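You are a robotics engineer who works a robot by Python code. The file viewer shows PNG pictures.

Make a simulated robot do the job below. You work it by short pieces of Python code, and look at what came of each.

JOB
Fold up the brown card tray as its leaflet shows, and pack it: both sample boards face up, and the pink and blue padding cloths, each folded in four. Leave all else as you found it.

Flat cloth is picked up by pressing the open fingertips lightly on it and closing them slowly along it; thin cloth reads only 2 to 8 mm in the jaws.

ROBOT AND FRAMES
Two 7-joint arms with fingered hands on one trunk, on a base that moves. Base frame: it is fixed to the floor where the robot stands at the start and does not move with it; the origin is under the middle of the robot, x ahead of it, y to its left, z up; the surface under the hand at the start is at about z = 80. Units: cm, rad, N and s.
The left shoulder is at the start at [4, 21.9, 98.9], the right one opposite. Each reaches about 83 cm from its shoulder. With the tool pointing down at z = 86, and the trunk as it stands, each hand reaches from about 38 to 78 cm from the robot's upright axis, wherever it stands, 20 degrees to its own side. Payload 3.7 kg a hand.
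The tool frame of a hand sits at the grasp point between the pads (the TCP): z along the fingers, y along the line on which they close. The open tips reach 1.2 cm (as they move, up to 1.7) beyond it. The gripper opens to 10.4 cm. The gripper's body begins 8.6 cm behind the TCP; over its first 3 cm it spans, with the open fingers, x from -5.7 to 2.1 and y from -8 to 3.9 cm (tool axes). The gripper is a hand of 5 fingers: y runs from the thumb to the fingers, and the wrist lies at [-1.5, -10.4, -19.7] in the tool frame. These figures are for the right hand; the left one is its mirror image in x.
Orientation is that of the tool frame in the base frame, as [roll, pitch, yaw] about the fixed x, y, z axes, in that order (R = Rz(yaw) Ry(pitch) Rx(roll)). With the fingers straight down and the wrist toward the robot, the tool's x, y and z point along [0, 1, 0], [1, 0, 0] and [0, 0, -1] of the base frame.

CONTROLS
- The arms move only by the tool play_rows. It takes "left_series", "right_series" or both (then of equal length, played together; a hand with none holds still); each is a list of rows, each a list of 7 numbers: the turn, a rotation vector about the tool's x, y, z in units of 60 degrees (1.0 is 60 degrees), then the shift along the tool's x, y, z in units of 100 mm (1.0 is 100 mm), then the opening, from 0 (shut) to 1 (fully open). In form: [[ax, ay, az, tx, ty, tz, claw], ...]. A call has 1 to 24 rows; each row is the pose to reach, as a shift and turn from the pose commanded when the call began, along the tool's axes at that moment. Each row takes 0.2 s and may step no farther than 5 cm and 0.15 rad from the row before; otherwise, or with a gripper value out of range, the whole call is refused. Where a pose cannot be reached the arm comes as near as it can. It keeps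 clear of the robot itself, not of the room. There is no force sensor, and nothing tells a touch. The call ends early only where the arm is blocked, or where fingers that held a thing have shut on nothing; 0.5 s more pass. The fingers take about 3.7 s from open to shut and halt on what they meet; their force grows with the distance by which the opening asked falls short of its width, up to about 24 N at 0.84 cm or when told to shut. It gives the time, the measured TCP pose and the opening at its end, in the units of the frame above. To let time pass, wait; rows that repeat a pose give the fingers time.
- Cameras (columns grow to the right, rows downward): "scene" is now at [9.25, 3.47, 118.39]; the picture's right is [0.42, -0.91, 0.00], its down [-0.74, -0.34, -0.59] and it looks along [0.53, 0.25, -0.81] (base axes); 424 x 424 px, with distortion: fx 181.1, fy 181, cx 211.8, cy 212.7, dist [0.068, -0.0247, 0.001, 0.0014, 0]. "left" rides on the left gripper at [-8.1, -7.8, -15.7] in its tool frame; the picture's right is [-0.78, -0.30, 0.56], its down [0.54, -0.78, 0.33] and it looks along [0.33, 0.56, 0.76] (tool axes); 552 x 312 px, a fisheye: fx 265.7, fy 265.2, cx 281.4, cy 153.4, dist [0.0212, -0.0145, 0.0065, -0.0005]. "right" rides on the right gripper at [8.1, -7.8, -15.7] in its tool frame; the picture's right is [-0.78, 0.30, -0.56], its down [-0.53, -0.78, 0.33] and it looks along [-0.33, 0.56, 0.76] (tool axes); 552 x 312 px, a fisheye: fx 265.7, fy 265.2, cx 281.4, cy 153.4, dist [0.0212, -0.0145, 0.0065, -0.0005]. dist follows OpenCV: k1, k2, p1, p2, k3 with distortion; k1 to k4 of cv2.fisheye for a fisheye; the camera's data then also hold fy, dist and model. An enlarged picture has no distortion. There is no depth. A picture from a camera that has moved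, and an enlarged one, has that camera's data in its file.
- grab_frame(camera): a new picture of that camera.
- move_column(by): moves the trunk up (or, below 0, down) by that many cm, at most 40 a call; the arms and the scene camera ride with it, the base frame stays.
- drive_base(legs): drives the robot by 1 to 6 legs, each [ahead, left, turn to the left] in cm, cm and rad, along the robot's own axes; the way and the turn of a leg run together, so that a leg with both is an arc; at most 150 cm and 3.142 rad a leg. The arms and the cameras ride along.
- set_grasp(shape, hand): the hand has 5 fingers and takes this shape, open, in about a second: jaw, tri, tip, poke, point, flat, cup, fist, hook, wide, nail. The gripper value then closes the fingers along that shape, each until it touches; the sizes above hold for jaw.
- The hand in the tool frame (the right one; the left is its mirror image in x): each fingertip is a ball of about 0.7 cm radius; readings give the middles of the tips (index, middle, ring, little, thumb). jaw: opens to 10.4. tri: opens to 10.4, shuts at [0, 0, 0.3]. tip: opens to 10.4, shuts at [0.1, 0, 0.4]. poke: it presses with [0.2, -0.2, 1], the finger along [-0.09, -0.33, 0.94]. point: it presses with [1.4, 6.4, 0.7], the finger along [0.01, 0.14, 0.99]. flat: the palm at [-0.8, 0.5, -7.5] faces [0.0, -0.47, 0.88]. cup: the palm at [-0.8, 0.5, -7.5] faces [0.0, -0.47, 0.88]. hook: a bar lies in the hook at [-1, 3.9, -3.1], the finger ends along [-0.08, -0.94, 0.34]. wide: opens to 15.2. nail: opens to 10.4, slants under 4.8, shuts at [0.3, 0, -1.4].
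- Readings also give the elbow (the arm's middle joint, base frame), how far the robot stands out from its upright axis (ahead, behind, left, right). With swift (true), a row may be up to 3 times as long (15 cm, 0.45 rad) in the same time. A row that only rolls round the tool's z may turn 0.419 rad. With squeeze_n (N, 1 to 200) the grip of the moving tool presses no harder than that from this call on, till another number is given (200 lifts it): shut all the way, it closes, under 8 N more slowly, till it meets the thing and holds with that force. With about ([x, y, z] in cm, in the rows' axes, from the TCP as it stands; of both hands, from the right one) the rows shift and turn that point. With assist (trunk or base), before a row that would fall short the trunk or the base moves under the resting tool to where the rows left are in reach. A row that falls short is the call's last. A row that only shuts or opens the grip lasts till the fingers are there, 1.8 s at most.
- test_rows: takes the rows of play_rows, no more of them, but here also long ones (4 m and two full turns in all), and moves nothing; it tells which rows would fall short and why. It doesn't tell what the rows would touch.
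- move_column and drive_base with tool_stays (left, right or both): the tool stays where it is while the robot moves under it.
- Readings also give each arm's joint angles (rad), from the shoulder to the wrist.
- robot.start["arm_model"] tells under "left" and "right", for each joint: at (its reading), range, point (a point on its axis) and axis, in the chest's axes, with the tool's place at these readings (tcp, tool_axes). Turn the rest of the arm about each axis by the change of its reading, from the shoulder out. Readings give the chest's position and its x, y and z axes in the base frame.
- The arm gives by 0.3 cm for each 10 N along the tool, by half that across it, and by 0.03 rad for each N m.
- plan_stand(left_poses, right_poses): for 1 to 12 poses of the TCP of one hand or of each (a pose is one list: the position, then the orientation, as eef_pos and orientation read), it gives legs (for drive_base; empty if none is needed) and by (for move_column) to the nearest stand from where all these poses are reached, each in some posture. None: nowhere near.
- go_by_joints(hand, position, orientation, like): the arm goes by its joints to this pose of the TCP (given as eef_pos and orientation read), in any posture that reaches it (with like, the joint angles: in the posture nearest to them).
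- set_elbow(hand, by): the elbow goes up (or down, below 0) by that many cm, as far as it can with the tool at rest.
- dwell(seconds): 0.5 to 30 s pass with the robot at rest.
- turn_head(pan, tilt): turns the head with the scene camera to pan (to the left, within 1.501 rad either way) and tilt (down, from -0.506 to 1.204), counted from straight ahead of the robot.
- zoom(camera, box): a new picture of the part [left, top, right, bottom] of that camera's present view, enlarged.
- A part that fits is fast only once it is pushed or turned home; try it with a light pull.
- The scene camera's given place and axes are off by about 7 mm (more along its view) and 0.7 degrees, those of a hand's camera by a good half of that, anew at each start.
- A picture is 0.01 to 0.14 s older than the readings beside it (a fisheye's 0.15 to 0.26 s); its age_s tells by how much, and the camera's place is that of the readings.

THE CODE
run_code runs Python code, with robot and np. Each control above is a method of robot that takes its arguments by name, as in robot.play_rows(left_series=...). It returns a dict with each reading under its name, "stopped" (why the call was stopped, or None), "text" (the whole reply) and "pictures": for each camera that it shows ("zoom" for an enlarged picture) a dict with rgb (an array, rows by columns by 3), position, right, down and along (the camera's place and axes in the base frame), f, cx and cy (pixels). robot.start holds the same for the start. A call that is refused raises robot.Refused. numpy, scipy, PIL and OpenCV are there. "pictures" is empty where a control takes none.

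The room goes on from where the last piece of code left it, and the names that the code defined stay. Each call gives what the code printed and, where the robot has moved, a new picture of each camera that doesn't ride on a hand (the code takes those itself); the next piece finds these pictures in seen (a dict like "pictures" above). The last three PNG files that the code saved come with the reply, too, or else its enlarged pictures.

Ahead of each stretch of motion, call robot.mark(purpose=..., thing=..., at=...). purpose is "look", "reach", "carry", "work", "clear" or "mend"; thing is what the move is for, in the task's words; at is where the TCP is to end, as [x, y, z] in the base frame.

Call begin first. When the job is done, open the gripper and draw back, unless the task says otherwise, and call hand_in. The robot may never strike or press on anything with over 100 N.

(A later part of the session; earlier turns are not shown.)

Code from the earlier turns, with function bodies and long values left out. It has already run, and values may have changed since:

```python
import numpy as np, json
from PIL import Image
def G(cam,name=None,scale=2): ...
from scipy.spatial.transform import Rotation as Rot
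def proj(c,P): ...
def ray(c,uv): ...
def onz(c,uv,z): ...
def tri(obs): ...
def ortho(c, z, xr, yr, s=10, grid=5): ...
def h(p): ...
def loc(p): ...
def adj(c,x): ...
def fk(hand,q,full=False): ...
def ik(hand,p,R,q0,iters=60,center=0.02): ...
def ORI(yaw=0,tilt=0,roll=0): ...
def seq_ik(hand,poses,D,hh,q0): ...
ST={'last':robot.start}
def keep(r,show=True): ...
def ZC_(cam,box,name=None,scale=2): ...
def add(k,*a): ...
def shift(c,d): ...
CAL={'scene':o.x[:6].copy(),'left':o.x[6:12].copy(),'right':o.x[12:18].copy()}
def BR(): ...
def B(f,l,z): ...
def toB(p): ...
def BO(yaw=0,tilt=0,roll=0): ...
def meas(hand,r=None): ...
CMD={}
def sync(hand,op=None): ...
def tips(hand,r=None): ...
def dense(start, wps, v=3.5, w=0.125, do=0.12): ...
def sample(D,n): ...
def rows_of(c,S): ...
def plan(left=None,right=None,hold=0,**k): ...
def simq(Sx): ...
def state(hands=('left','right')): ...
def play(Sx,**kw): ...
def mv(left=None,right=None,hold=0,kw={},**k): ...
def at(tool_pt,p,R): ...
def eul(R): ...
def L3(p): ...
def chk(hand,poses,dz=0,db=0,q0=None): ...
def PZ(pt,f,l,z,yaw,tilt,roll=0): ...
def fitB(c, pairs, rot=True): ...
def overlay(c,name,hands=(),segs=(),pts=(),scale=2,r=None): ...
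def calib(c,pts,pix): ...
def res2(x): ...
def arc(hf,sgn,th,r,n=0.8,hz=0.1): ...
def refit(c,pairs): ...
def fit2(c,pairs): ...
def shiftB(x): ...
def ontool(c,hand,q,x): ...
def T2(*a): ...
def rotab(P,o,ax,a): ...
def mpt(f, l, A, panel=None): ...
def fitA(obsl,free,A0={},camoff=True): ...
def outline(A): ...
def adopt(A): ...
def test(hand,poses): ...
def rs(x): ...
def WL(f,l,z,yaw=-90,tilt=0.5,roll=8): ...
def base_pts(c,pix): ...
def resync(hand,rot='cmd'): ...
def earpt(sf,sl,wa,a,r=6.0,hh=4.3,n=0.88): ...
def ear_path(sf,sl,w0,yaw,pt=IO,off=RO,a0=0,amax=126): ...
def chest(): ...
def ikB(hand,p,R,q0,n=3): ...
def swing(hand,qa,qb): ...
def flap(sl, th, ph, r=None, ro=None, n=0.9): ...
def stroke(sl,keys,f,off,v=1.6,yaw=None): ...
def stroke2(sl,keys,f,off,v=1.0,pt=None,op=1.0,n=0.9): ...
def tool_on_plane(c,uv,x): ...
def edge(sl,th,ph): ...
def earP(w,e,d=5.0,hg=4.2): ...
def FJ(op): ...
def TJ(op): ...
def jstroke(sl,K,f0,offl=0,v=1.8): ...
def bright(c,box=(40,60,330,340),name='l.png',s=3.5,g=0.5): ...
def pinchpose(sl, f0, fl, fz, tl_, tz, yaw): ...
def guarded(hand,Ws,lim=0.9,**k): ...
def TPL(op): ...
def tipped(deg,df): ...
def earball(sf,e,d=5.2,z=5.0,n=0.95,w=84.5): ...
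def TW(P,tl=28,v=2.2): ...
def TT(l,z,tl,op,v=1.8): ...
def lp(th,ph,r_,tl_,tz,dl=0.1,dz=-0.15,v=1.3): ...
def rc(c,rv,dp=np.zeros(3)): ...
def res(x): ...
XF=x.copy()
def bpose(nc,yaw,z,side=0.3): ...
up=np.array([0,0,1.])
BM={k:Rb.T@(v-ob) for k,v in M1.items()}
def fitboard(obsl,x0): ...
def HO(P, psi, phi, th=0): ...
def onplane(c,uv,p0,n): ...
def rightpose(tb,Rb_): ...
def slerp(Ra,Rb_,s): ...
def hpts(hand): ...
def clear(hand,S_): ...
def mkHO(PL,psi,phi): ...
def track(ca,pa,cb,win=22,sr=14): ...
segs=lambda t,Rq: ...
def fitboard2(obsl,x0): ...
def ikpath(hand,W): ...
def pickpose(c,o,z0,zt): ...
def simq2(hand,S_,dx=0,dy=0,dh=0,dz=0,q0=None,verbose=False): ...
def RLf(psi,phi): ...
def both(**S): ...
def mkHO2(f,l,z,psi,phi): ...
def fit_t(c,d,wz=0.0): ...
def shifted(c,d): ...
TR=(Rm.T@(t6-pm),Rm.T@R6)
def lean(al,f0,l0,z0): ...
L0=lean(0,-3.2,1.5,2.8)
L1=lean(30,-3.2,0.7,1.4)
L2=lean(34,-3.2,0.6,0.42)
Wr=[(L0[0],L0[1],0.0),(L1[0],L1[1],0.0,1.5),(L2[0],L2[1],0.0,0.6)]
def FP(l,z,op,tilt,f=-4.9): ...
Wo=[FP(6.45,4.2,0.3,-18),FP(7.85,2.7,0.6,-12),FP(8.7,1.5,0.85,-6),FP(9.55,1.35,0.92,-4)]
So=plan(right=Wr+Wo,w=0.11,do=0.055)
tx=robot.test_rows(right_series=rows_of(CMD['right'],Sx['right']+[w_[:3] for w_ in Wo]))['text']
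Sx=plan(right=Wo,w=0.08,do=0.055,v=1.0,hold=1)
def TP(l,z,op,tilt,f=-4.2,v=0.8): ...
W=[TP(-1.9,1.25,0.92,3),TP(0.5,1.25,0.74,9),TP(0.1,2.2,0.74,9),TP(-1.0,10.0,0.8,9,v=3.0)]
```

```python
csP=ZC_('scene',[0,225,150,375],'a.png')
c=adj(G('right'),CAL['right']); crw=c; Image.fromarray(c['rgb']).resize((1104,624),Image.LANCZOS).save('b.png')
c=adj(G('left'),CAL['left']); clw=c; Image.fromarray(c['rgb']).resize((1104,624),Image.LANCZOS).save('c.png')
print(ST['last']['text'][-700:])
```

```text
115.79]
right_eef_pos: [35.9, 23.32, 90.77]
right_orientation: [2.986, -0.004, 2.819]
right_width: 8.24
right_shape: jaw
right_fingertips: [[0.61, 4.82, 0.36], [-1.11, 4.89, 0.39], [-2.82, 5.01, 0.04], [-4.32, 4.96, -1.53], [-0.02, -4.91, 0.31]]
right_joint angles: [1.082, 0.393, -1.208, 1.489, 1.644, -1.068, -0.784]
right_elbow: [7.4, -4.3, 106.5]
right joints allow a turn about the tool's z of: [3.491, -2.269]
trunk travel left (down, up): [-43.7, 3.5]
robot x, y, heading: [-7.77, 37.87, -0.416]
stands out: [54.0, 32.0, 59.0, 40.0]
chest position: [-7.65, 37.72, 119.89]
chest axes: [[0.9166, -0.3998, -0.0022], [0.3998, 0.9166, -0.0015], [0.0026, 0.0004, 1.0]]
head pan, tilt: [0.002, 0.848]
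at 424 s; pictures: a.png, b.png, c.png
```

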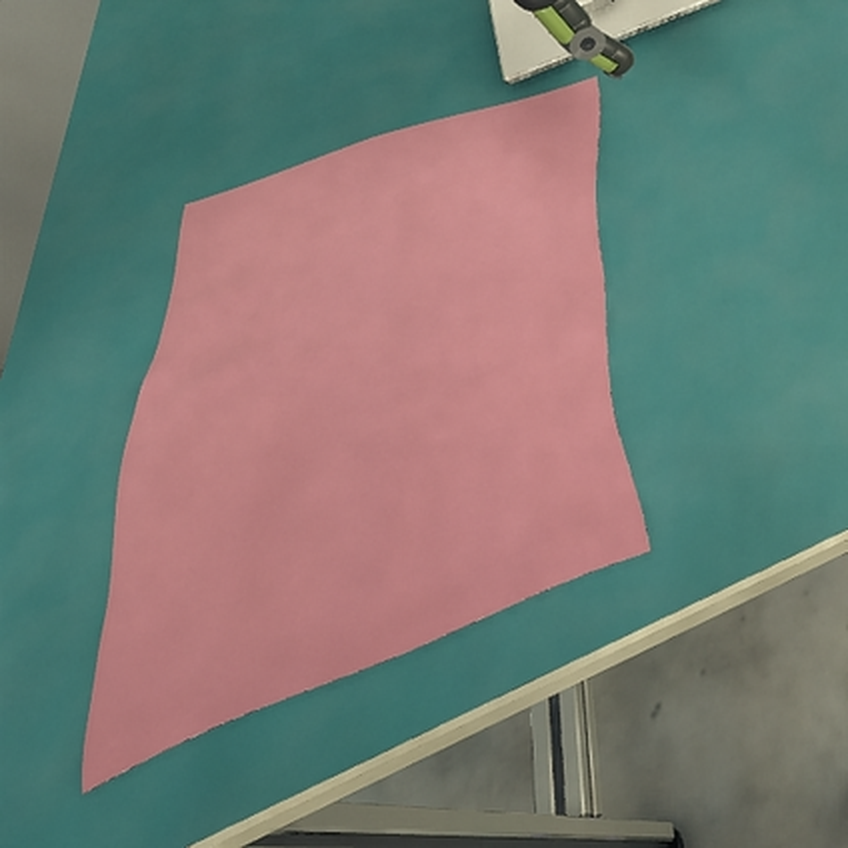

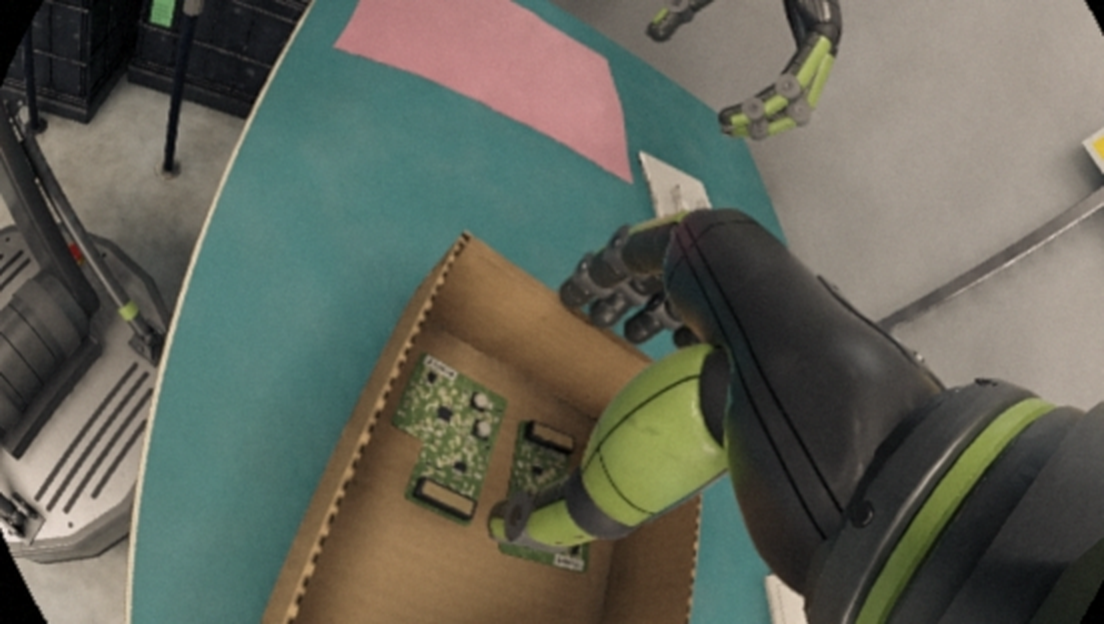

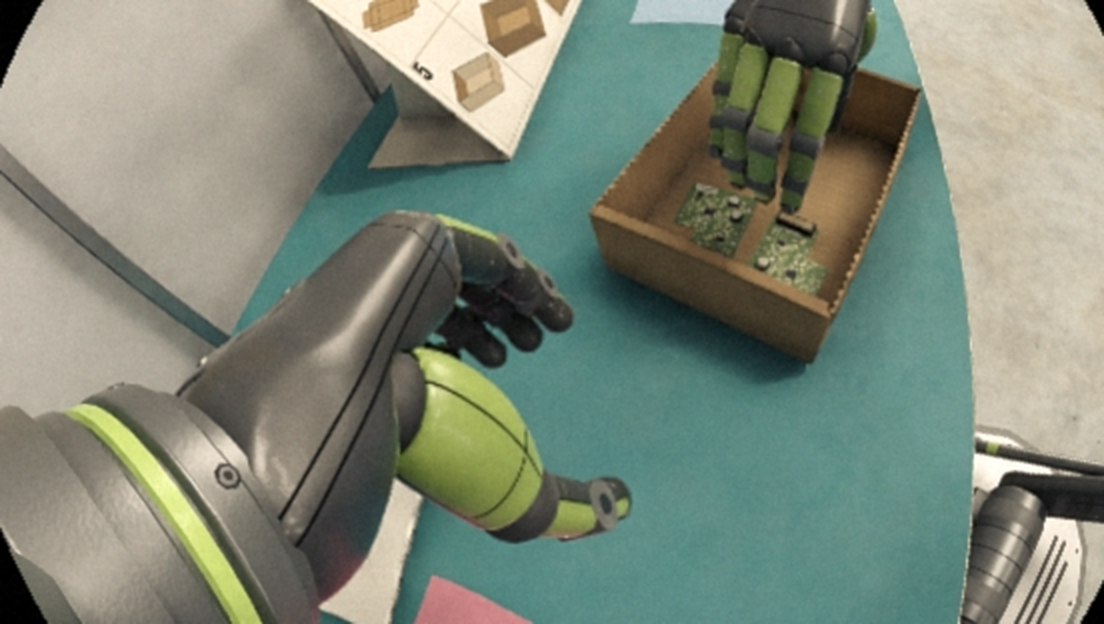

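```python
csPc=rc(csP,XF[6:9],XF[9:12])
PC={k:onz(csPc,h(uv),79.8) for k,uv in {'FL':(185,205),'FR':(597,78),'NR':(650,549),'NL':(83,793)}.items()}; print({k:v.round(1).tolist() for k,v in PC.items()})
print({k:onz(csP,h(uv),79.8).round(1).tolist() for k,uv in {'FL':(185,205),'FR':(597,78),'NR':(650,549),'NL':(83,793)}.items()})
print('right cam',onz(crw,h((335,46)),79.8),onz(crw,h((632,182)),79.8),onz(crw,h((608,60)),79.8),'left cam',onz(clw,h((431,576)),79.8))
print('pole',onz(crw,h((170,170)),0),'pole2',onz(crw,h((37,128)),0),'crates',onz(crw,h((90,122)),0),onz(crw,h((130,80)),0),onz(crw,h((245,117)),0))
print('table foot',onz(csP,h((675,835)),4),onz(csP,h((560,815)),4))
Image.fromarray(ortho(csPc,79.8,(18,62),(48,86),s=20)).save('a.png')
```

```text
{'FL': [55.7, 79.4, 79.8], 'FR': [55.5, 55.0, 79.8], 'NR': [24.2, 54.2, 79.8], 'NL': [24.1, 78.6, 79.8]}
{'FL': [55.4, 78.7, 79.8], 'FR': [55.2, 54.5, 79.8], 'NR': [23.7, 53.6, 79.8], 'NL': [23.7, 77.8, 79.8]}
right cam [23.9  53.58 79.8 ] [55.21 54.57 79.8 ] [55.42 78.5  79.8 ] left cam [55.94 55.23 79.8 ]
pole [-5.36 99.55  0.  ] pole2 [-44.26  98.47   0.  ] crates [-31.81 105.43  -0.  ] [-29.54 123.35  -0.  ] [  5.8 124.6   0. ]
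table foot [23.6  79.03  4.  ] [29.75 89.38  4.  ]
at 424 s; pictures: a.png
```

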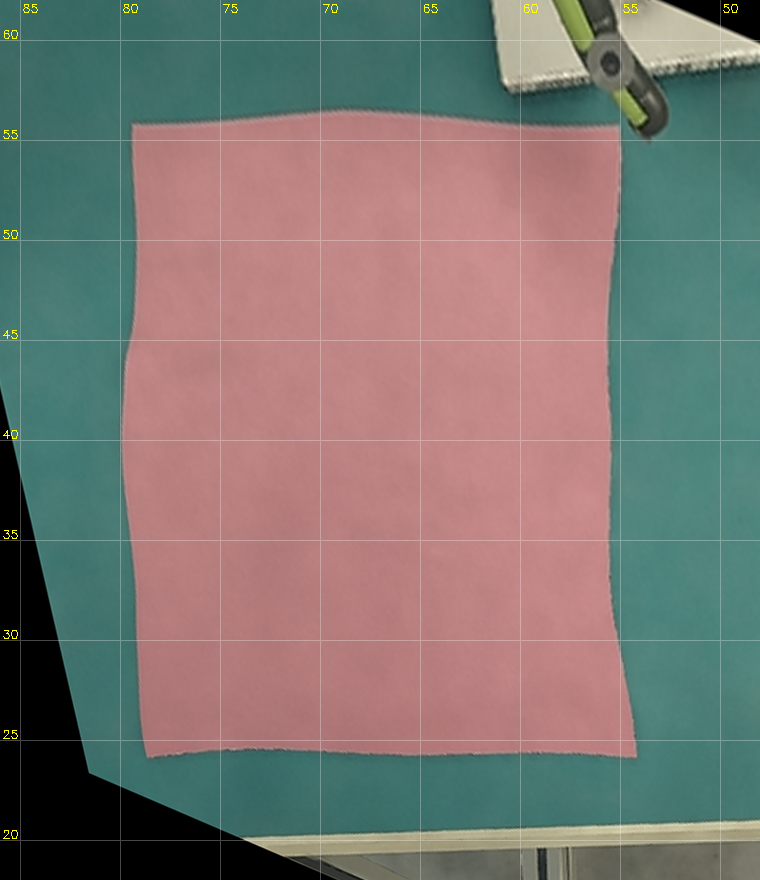

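```python
QN=np.array([1.15,0.8,-1.35,1.9,1.4,-1.15,-0.4])
def evalstand(bx,by,bh,hand,poses,dz=0,q0=None):
    cR=Rot.from_euler('z',bh).as_matrix(); cp=np.array([bx,by,119.85+dz])
    q=np.array(QN if q0 is None else q0); T,Q=fk(hand,q); out=[]; dmin=99
    for p,R in poses:
        p=cR.T@(p-cp); R=cR.T@R; rv=Rot.from_matrix(R@Q.T).as_rotvec()
        for s in (0.2,0.4,0.6,0.8): q,*_=ik(hand,T+s*(p-T),Rot.from_rotvec(rv*s).as_matrix()@Q,q,iters=14,center=0.01)
        q,ep,er,m=ik(hand,p,R,q,iters=24,center=0.01); T,Q=p,R
        el=cp+cR@fk(hand,q,True)[2][3]; dmin=min(dmin,np.hypot(el[0]+5.4,el[1]-99.6))
        out.append('%.2f'%m if ep<.3 and er<.02 else 'X')
    return ' '.join(out)+(' pole %.0f'%dmin if hand=='left' else '')
print(np.array(ST['last']['chest position'])+Rot.from_euler('z',-0.416).as_matrix()@fk('left',ST['last']['left_joint angles'],True)[2][3])
A=np.array
Lp=[(A([39.8,77.2,81]),ORI(-8)),(A([44,74,95]),ORI(-8)),(A([34,66,81.5]),ORI(-8)),(A([45,55,81]),ORI(-90)),(A([45,55,93]),ORI(-90)),(B(3.2,-9,12),BO(-90)),(B(3.2,-2,2),BO(-90))]
Rp=[(A([39.8,56.9,81]),ORI(8)),(A([44,54,95]),ORI(8)),(A([34,46,81.5]),ORI(8)),(A([35,55,81]),ORI(90)),(A([35,55,93]),ORI(90)),(B(-6,-9,12),BO(90)),(B(-6,-2,2),BO(90))]
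for st in ((-7.8,37.9,0),(-7.8,37.9,0.25),(-3,38,0),(-8,45,0),(-8,45,0.2),(-8,52,0)):
    print(st,'L',evalstand(*st,'left',Lp),'| R',evalstand(*st,'right',Rp))
```

```text
[ 25.14  80.02 115.94]
(-7.8, 37.9, 0) L 0.81 0.72 0.42 0.82 0.64 X X pole 14 | R 0.11 0.20 0.49 0.36 0.40 0.48 0.63
(-7.8, 37.9, 0.25) L 1.02 0.91 0.60 0.50 0.55 X X pole 15 | R 0.40 0.35 0.38 0.69 0.74 0.33 0.45
(-3, 38, 0) L 0.64 0.53 0.27 0.92 0.72 X 0.00 pole 15 | R 0.14 0.23 0.38 0.41 0.44 0.31 0.46
(-8, 45, 0) L 0.69 0.62 0.38 0.85 0.71 X X pole 12 | R 0.34 0.42 0.51 0.57 0.62 0.63 0.72
(-8, 45, 0.2) L 0.85 0.81 0.53 0.49 0.59 X X pole 11 | R 0.50 0.36 0.44 0.84 0.74 0.51 0.59
(-8, 52, 0) L 0.61 0.57 0.39 0.71 0.77 X X pole 14 | R 0.56 0.45 0.47 0.77 0.81 0.69 0.86
at 424 s; pictures: none, as the robot has not moved
```

```python
bx,by,bh=ST['last']['robot x, y, heading']; TH=0.2-bh
def unturn(p,R,th=TH):
    Rz=Rot.from_euler('z',-th).as_matrix(); c0=A([bx,by,0]); return c0+Rz@(p-c0),Rz@R
hvL=unturn(A([39.9,77.0,90.5]),ORI(-10)); hvR=unturn(A([39.9,57.2,90.5]),ORI(10)); print(hvL[0],hvR[0])
Sx=plan(left=[(hvL[0],hvL[1],0.85)],right=[((CMD['right'][0]+hvR[0])/2+1.2*up+[0,-1.5,0],slerp(CMD['right'][1],hvR[1],0.5),0.83),(hvR[0],hvR[1],0.85)],do=0.055); simq(Sx)
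print([round(float(np.min(np.linalg.norm((a[0]+hpts('left')@a[1].T)[:,None]-(b[0]+hpts('right')@b[1].T)[None],axis=2))),1) for a,b in zip(Sx['left'],Sx['right'])],clear('right',Sx['right']),clear('left',Sx['left']))
tx=robot.test_rows(**{hd+'_series':rows_of(CMD[hd],S_) for hd,S_ in Sx.items()})['text']; print(tx[:500])
```

```text
[53.75 42.27 90.5 ] [42.31 26.1  90.5 ]
left 14 min margin 0.66 at 0 [ 1.04  1.03 -1.15  1.65  1.16 -0.91  0.24]
right 14 min margin 0.37 at 13 [ 1.13  0.   -1.36  1.46  0.47 -1.59  1.36]
[13.9, 14.1, 13.7, 13.5, 13.5, 13.3, 13.1, 12.9, 12.7, 12.6, 10.1, 7.6, 5.2, 2.9] 2.1 9.7
every row is in reach
left fingertips at the last pose, as now bent (base frame): [[56.0, 39.2, 90.1], [57.2, 40.4, 90.1], [58.4, 41.6, 90.5], [59.7, 42.4, 91.7], [51.0, 45.1, 90.2]]
right fingertips at the last pose, as now bent (base frame): [[46.9, 24.6, 90.1], [46.3, 23.0, 90.1], [45.6, 21.5, 90.5], [45.0, 20.1, 92.0], [37.9, 28.2, 90.2]]
at 424 s; pictures: scene
```

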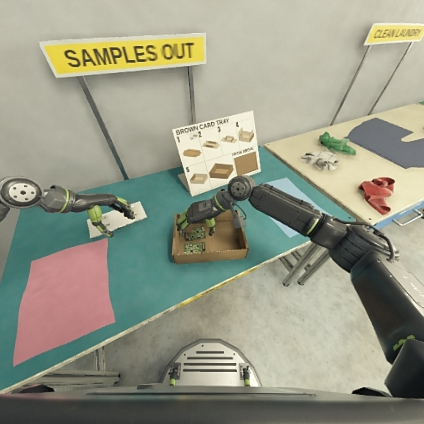

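```python
robot.mark(purpose='reach',thing='pink cloth, middle line',at=[39.9,77.0,81.0])
ok=play(Sx)
if ok:
    r=keep(robot.drive_base(legs=[[0,0,float(TH)]])); print(r['robot x, y, heading'],r['left_elbow'])
    for hd in ('left','right'): sync(hd); resync(hd,rot='meas')
    for hd in ('left','right'): print(hd,CMD[hd][0],np.degrees(np.arctan2(CMD[hd][1][1,1],CMD[hd][1][0,1])))
    clP=adj(G('left'),CAL['left']); crP=adj(G('right'),CAL['right']); csQ=adj(G('scene'),CAL['scene'])
    Image.fromarray(np.hstack([ortho(c,79.8,(18,62),(48,86),s=12) for c in (clP,crP,csQ)])).save('a.png')
    Image.fromarray(np.vstack([clP['rgb'],crP['rgb']])).resize((828,936),Image.LANCZOS).save('b.png')
```

```text
[-7.87, 37.95, 0.21] [1.5, 89.19, 113.0]
left resync [-0.04  0.04  0.06]
right resync [-0.03 -0.01  0.03]
left [39.63 77.21 90.54] -9.671499627349075
right [39.7  57.39 90.52] 10.210500873071462
at 430 s; pictures: scene, a.png, b.png
```

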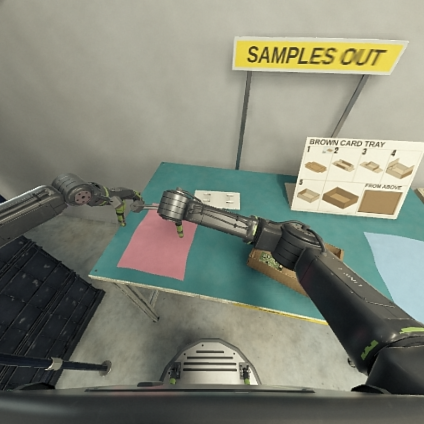

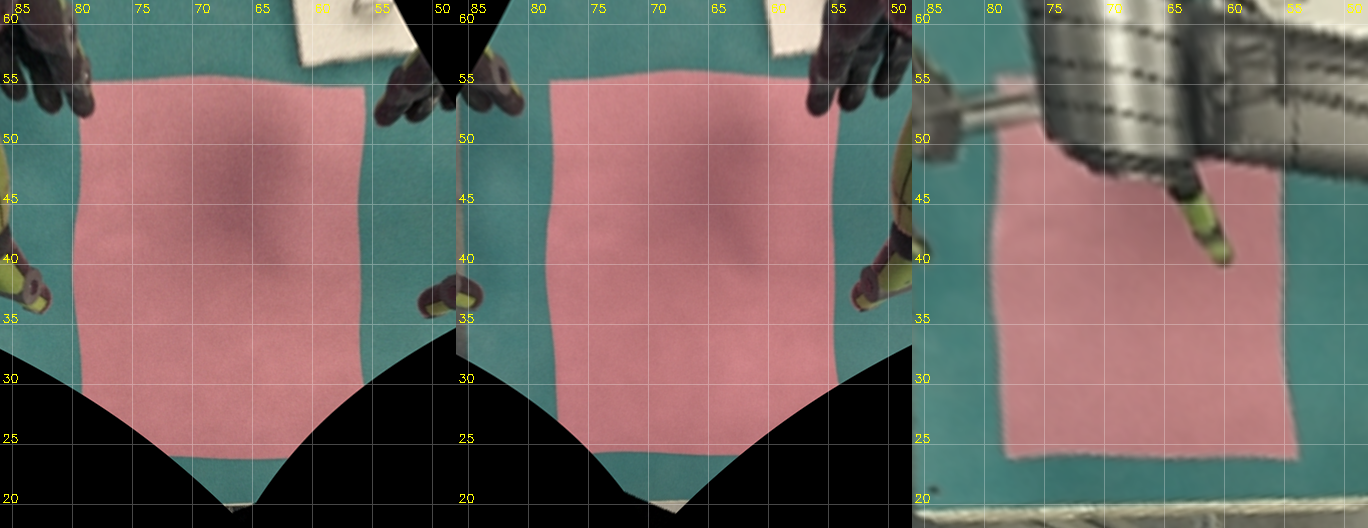

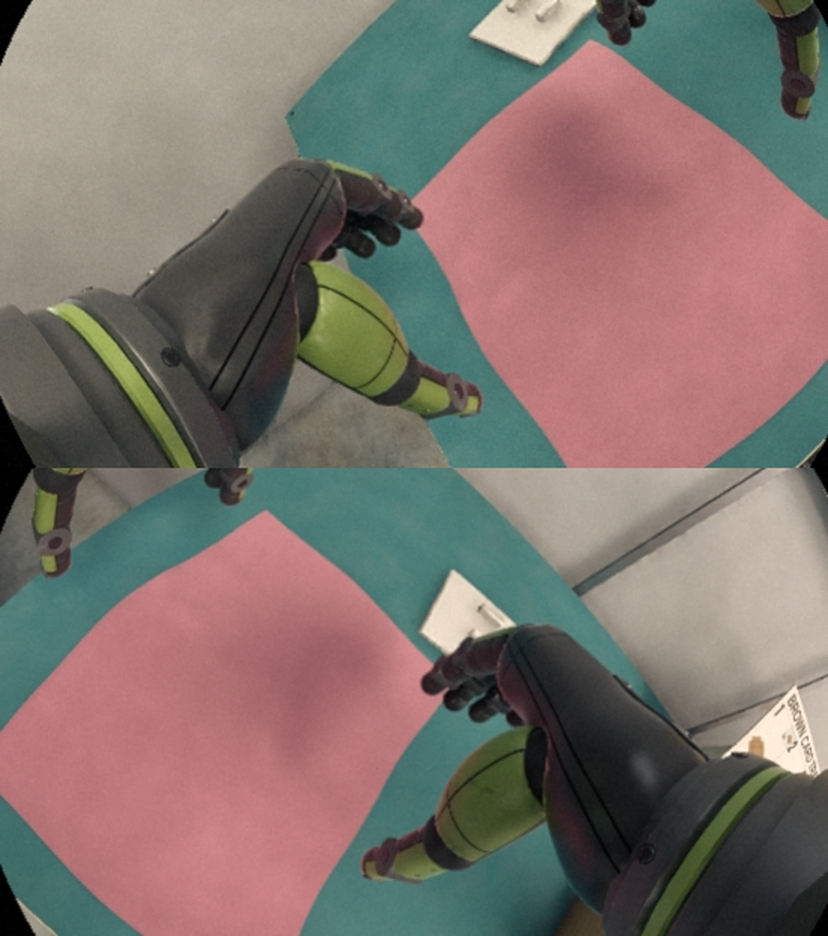

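```python
c=ZC_('scene',[110,170,200,260],'a.png')
c=ZC_('scene',[0,230,170,400],'b.png')
```

```text
at 430 s; pictures: a.png, b.png
```

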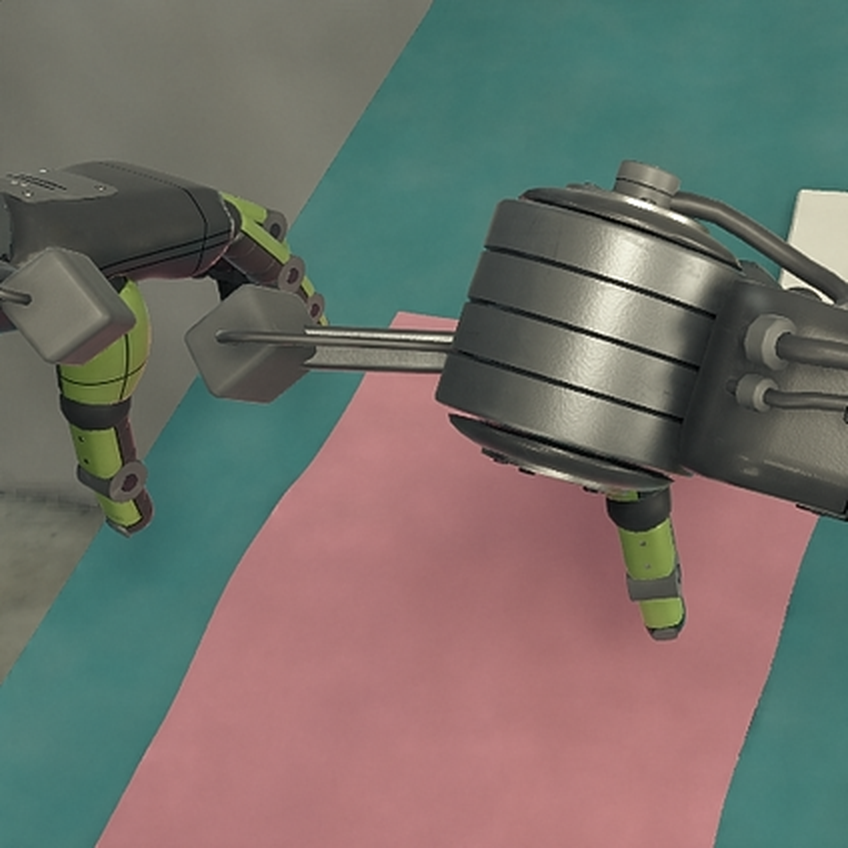

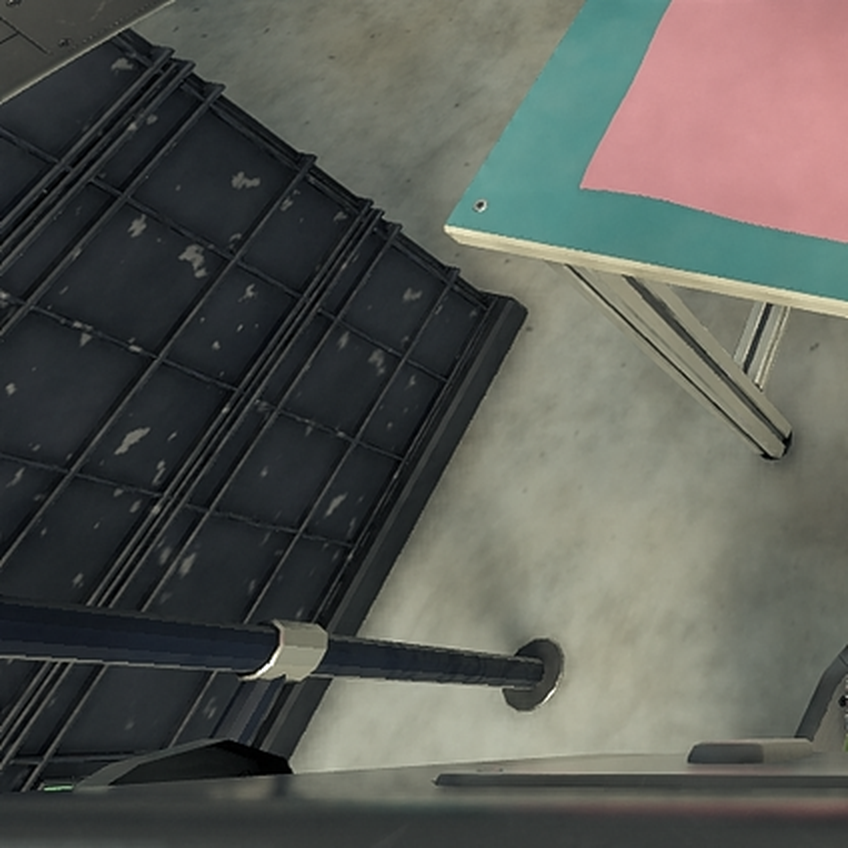

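```python
print('pole',onz(c,h((540,675)),0))
def st2():
    r=ST['last']
    for hd in ('left','right'):
        p,R=meas(hd); print(hd,'t',r['t'],p.round(2),'dev',(p-CMD[hd][0]).round(2),'w',r[hd+'_width'],'elbow',r[hd+'_elbow'],'q',np.round(r[hd+'_joint angles'],2)); print('    tips',tips(hd)[[0,1,2,4]].round(2).tolist())
def mv2(left=None,right=None,hold=0,kw={},**k):
    ok=play(plan(left,right,hold,**k),**kw); st2(); return ok
gL=(A([39.55,77.4,80.95]),ORI(-10)); gR=(A([39.85,57.1,80.95]),ORI(10))
ok=mv2(left=[(gL[0]+1.3*up,gL[1],0.85,2.8),(gL[0],gL[1],0.85,0.6)],right=[(gR[0]+1.3*up,gR[1],0.85,2.8),(gR[0],gR[1],0.85,0.6)],hold=1)
def handpics(name='a.png',sc=1.5):
    a=adj(G('left'),CAL['left']); b=adj(G('right'),CAL['right']); im=np.vstack([a['rgb'],b['rgb']]); Image.fromarray(im).resize((int(552*sc),int(624*sc)),Image.LANCZOS).save(name); return a,b
clP,crP=handpics(sc=1.8)
```

```text
pole [-5.65 99.39  0.  ]
left t 431.3 [39.54 77.33 80.93] dev [-0.01 -0.07 -0.02] w 8.87 elbow [2.2, 87.79, 109.2] q [ 0.96  0.97 -1.31  1.52  1.08 -0.67  0.26]
    tips [[44.48, 75.9, 80.5], [44.75, 77.48, 80.55], [45.19, 79.19, 80.95], [34.44, 78.27, 80.56]]
right t 431.3 [39.89 57.08 81.01] dev [ 0.04 -0.02  0.06] w 8.76 elbow [25.4, 24.49, 101.78] q [ 0.94 -0.01 -1.39  1.33  0.29 -1.42  1.35]
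    tips [[44.82, 58.68, 80.69], [45.14, 56.94, 80.58], [45.52, 55.37, 80.95], [34.77, 56.13, 80.65]]
at 431 s; pictures: scene, a.png
```

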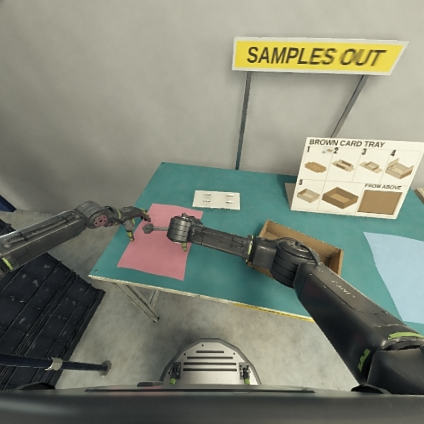

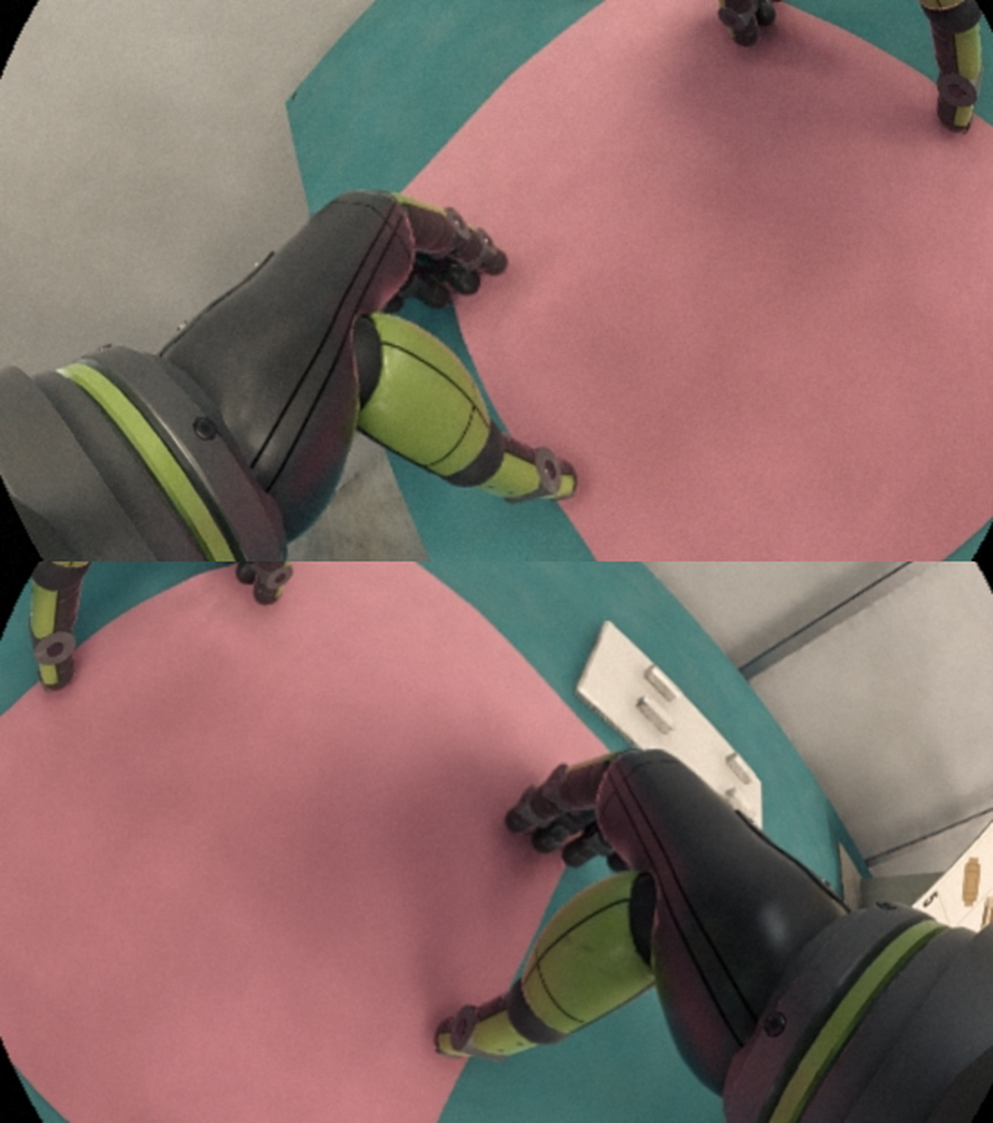

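```python
def press(hands,want=0.12,step=0.22,maxn=3):
    for it in range(maxn):
        S={}
        for hd in hands:
            dz=(meas(hd)[0]-CMD[hd][0])[2]
            if dz<want: S[hd]=[(CMD[hd][0]-step*up,CMD[hd][1],CMD[hd][2])]*2
        if not S: break
        play(S); print({hd:round(float((meas(hd)[0]-CMD[hd][0])[2]),2) for hd in hands})
press(('left','right'),maxn=2); st2()
a=ZC_('left',[230,110,370,300],'a.png'); b=ZC_('right',[200,110,340,300],'b.png')
```

```text
{'left': 0.14, 'right': 0.23}
left t 432.2 [39.63 77.37 80.87] dev [ 0.08 -0.03  0.14] w 8.82 elbow [2.3, 87.72, 109.2] q [ 0.96  0.96 -1.31  1.51  1.08 -0.66  0.25]
    tips [[44.57, 75.95, 80.46], [44.84, 77.53, 80.51], [45.28, 79.24, 80.91], [34.53, 78.3, 80.48]]
right t 432.2 [39.91 57.1  80.96] dev [0.06 0.   0.23] w 8.76 elbow [25.31, 24.61, 101.79] q [ 0.94 -0.01 -1.39  1.32  0.28 -1.41  1.35]
    tips [[44.84, 58.7, 80.65], [45.16, 56.96, 80.55], [45.54, 55.39, 80.92], [34.79, 56.15, 80.59]]
at 432 s; pictures: scene, a.png, b.png
```

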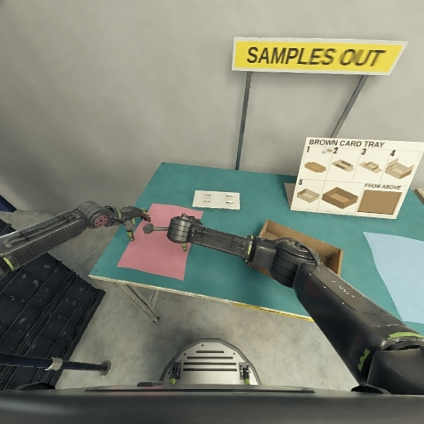

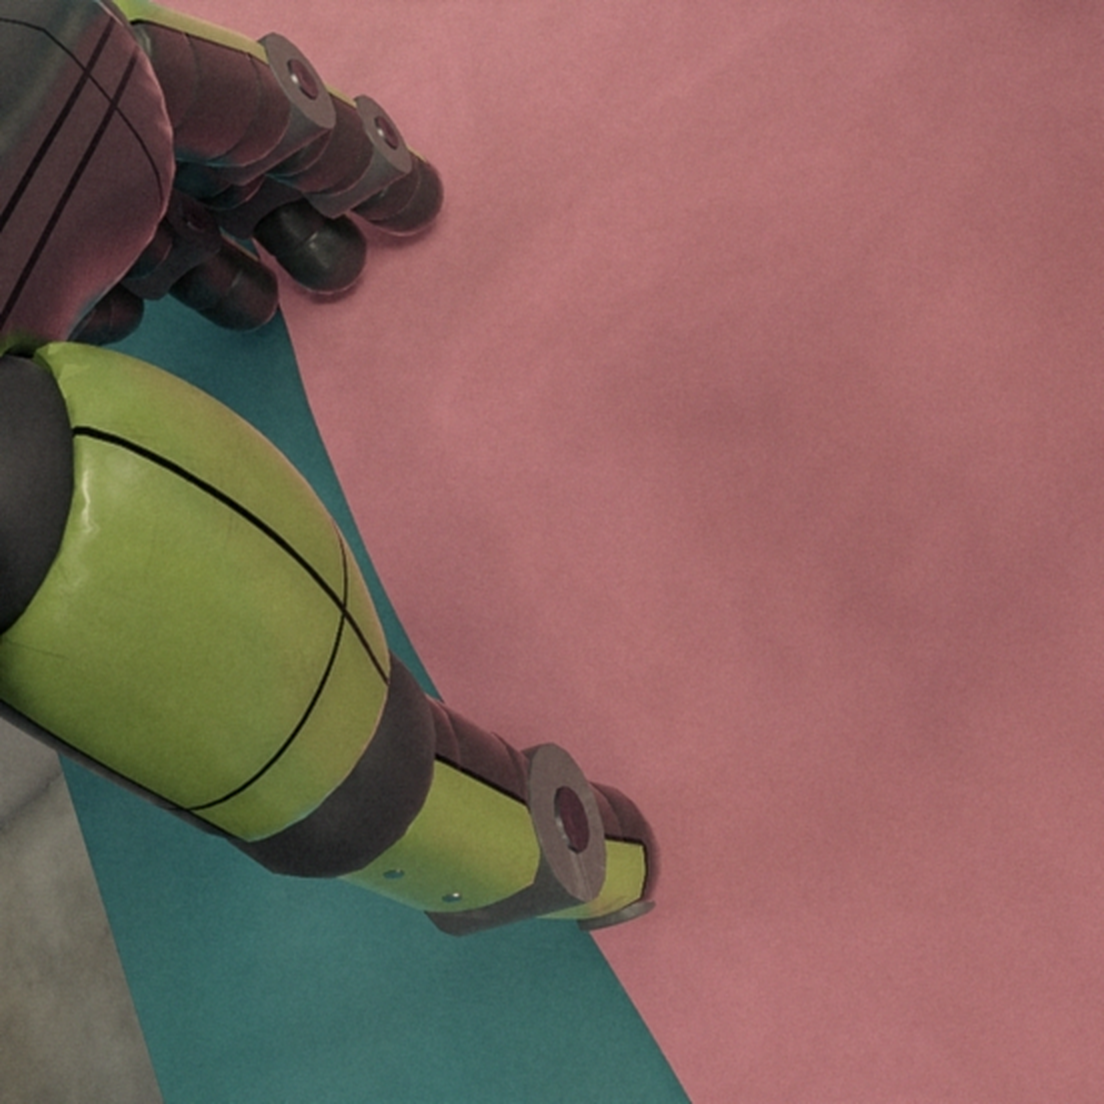

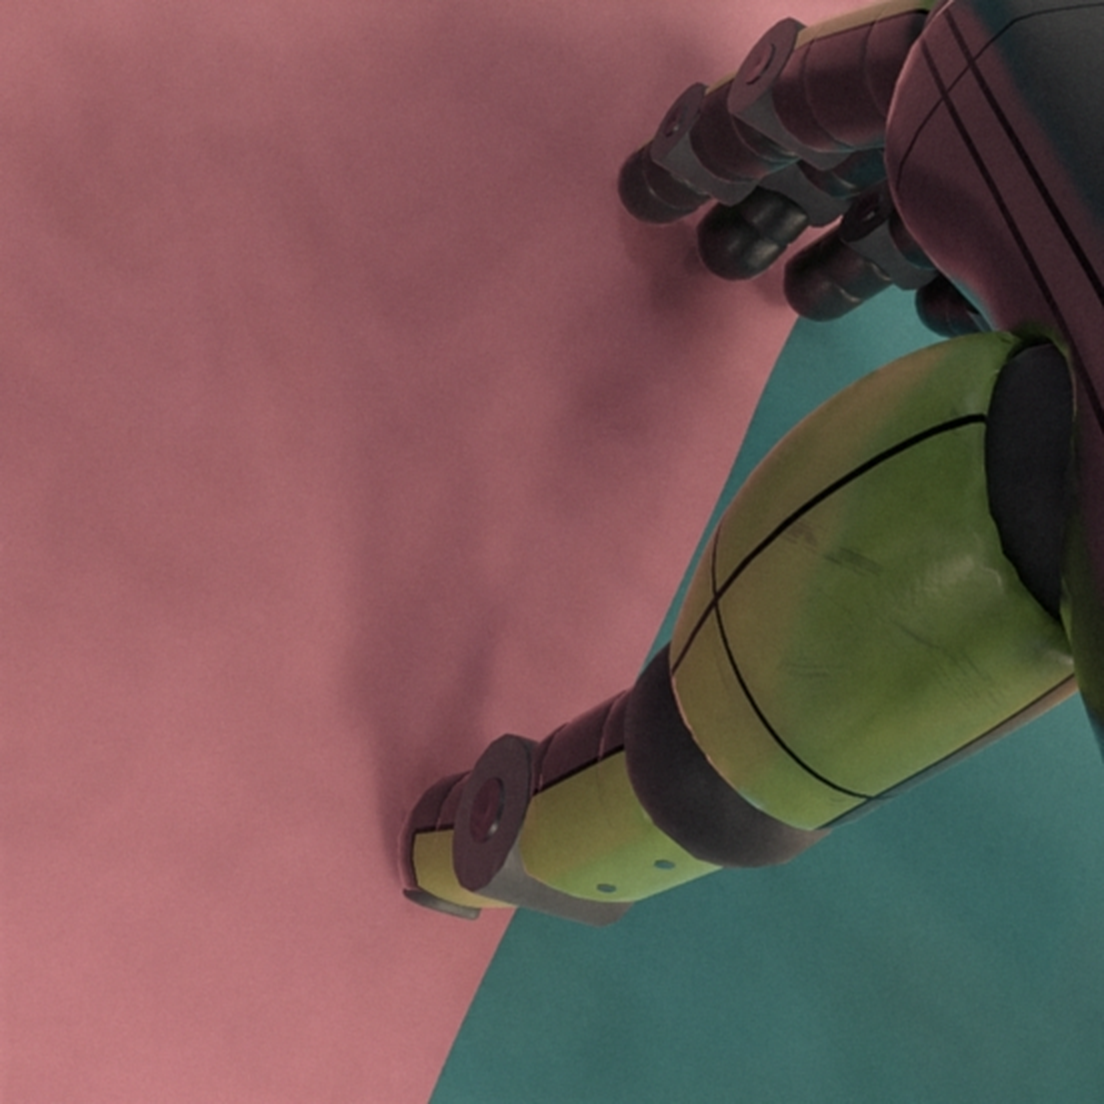

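```python
robot.mark(purpose='work',thing='pink cloth: gather its middle line',at=[float(a) for a in CMD['left'][0]])
def closeto(hands,ops,**kw):
    return play({hd:[(CMD[hd][0],CMD[hd][1],float(o)) for o in ops] for hd in hands},**kw)
ok=closeto(('left','right'),np.arange(0.81,0.44,-0.04),squeeze_n=15); st2()
clP,crP=handpics('a.png',1.8)
csQ=adj(G('scene'),CAL['scene'])
Image.fromarray(np.hstack([ortho(c,79.8,(18,62),(48,86),s=12) for c in (clP,crP,csQ)])).save('b.png')
```

```text
left t 439.6 [39.69 77.33 80.79] dev [ 0.14 -0.07  0.06] w 3.54 elbow [2.29, 87.8, 109.19] q [ 0.96  0.97 -1.31  1.51  1.08 -0.66  0.25]
    tips [[41.92, 76.39, 80.53], [42.36, 77.99, 80.43], [42.43, 79.73, 80.67], [38.18, 77.46, 80.64]]
right t 439.6 [40.02 57.2  80.93] dev [0.17 0.1  0.2 ] w 3.54 elbow [25.3, 24.68, 101.82] q [ 0.94 -0.01 -1.38  1.32  0.28 -1.41  1.35]
    tips [[42.31, 58.17, 80.63], [42.87, 56.55, 80.71], [42.7, 54.9, 80.84], [38.43, 57.05, 80.84]]
at 440 s; pictures: scene, a.png, b.png
```

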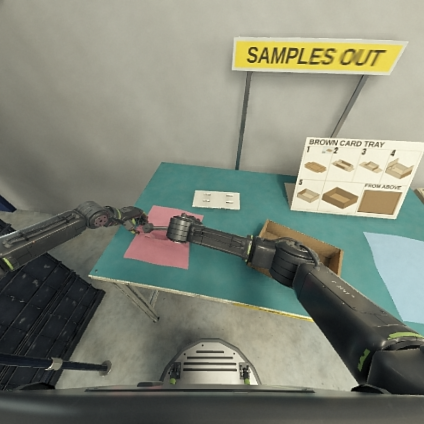

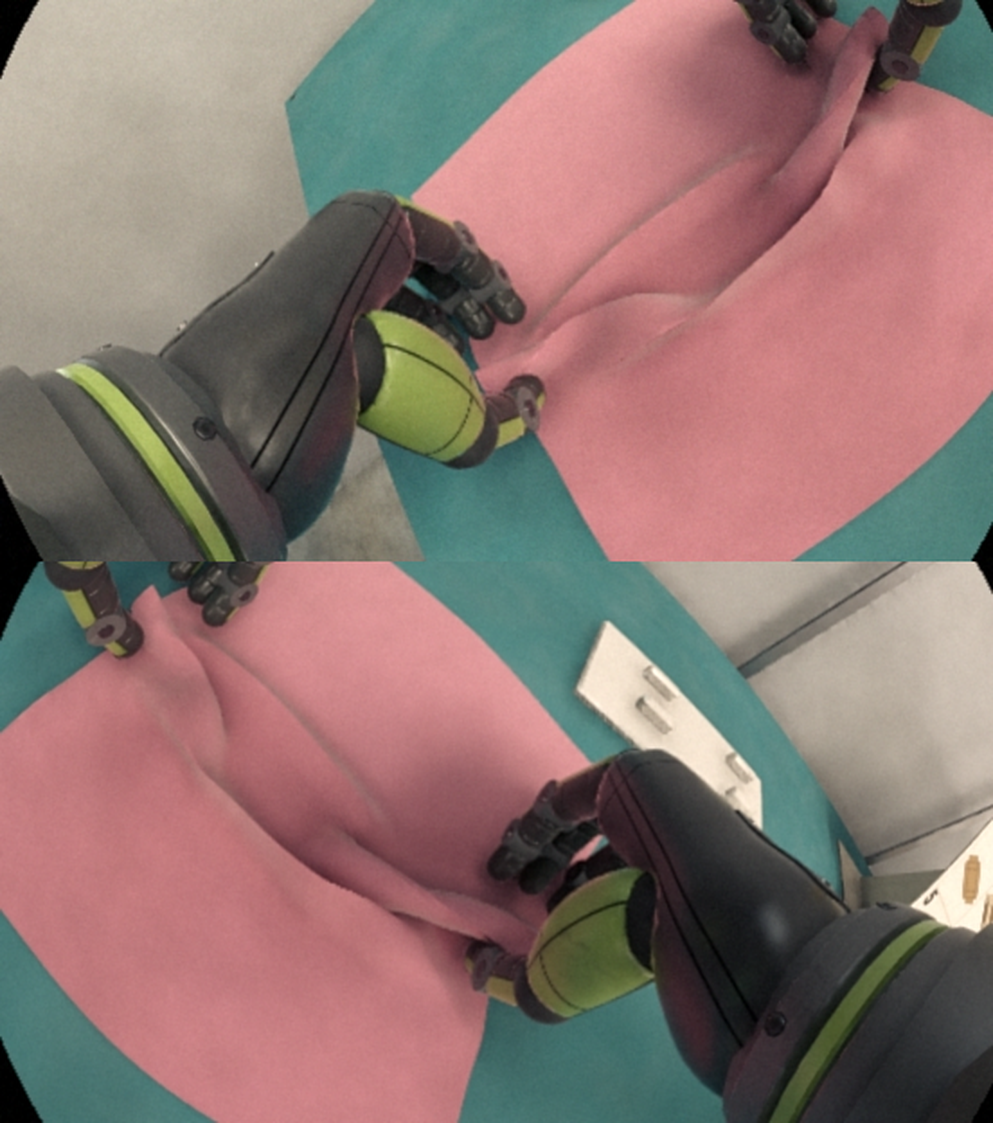

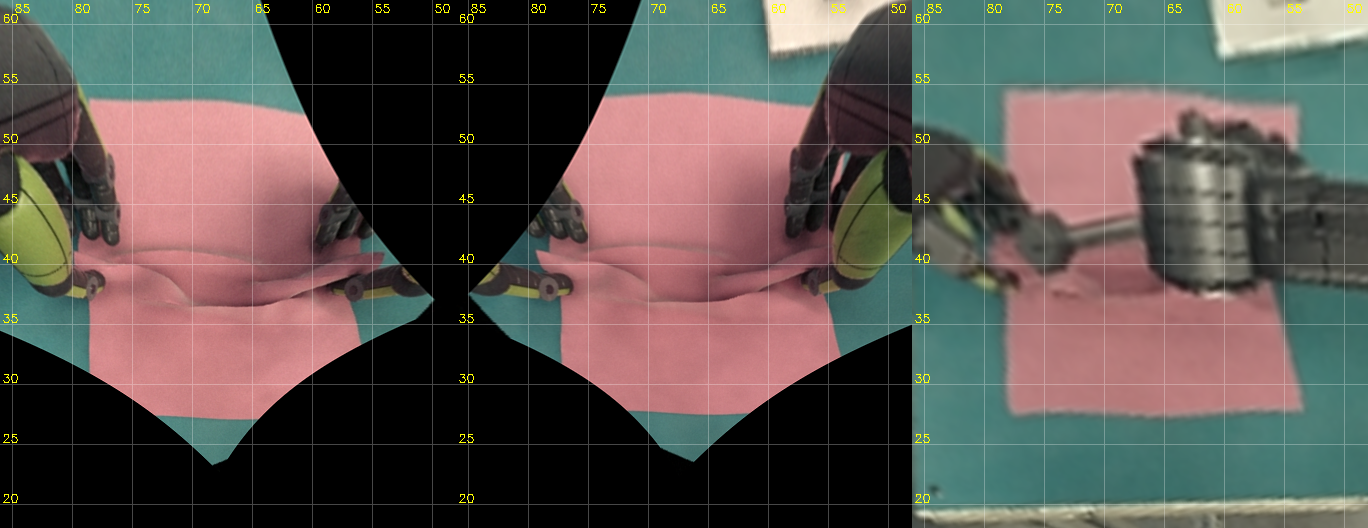

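```python
pl_,Rl_,_=CMD['left']; pr_,Rr_,_=CMD['right']
S={'left':[(pl_+Rl_[:,1]*2.4*s,Rl_,0.34*(1-s)) for s in np.linspace(1/7,1,7)],'right':[(pr_+Rr_[:,1]*1.8*s,Rr_,0.34*(1-s)) for s in np.linspace(1/7,1,7)]}
for hd in S: S[hd]+=[S[hd][-1]]
ok=play(S); st2()
clP,crP=handpics('a.png',1.8)
if ok:
    robot.mark(purpose='work',thing='pink cloth: first fold',at=[float(a) for a in CMD['left'][0]+4*up])
    ok=mv2(left=[(CMD['left'][0]+4*up,None,0.0,1.2)],right=[(CMD['right'][0]+4*up,None,0.0,1.2)])
    clP,crP=handpics('b.png',1.8)
```

```text
left t 442.1 [41.91 76.92 80.84] dev [-0.   -0.06  0.11] w 1.16 elbow [4.29, 86.72, 108.61] q [ 0.98  0.89 -1.3   1.42  1.11 -0.68  0.21]
    tips [[43.08, 76.05, 80.52], [43.37, 77.79, 80.46], [43.26, 79.51, 80.85], [41.68, 76.77, 80.94]]
right t 442.1 [41.51 57.47 80.94] dev [-0.11  0.06  0.21] w 1.04 elbow [25.99, 25.19, 102.81] q [ 0.99 -0.02 -1.4   1.25  0.34 -1.36  1.34]
    tips [[42.57, 58.25, 80.57], [42.74, 56.53, 80.79], [42.83, 55.02, 80.87], [41.34, 57.65, 80.88]]
left t 443.9 [41.91 76.97 84.74] dev [-0.   -0.01  0.01] w 0.93 elbow [3.93, 87.61, 110.38] q [ 1.05  0.94 -1.3   1.5   1.14 -0.76  0.24]
    tips [[43.14, 76.2, 84.37], [43.37, 77.84, 84.36], [43.09, 79.55, 84.79], [41.64, 76.8, 84.7]]
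right t 443.9 [41.63 57.42 84.73] dev [0.01 0.01 0.  ] w 0.67 elbow [26.8, 24.89, 104.09] q [ 1.03 -0.01 -1.36  1.33  0.37 -1.46  1.32]
    tips [[42.78, 58.19, 84.25], [42.71, 56.44, 84.53], [42.65, 54.89, 84.62], [41.49, 57.56, 84.73]]
at 444 s; pictures: scene, a.png, b.png
```

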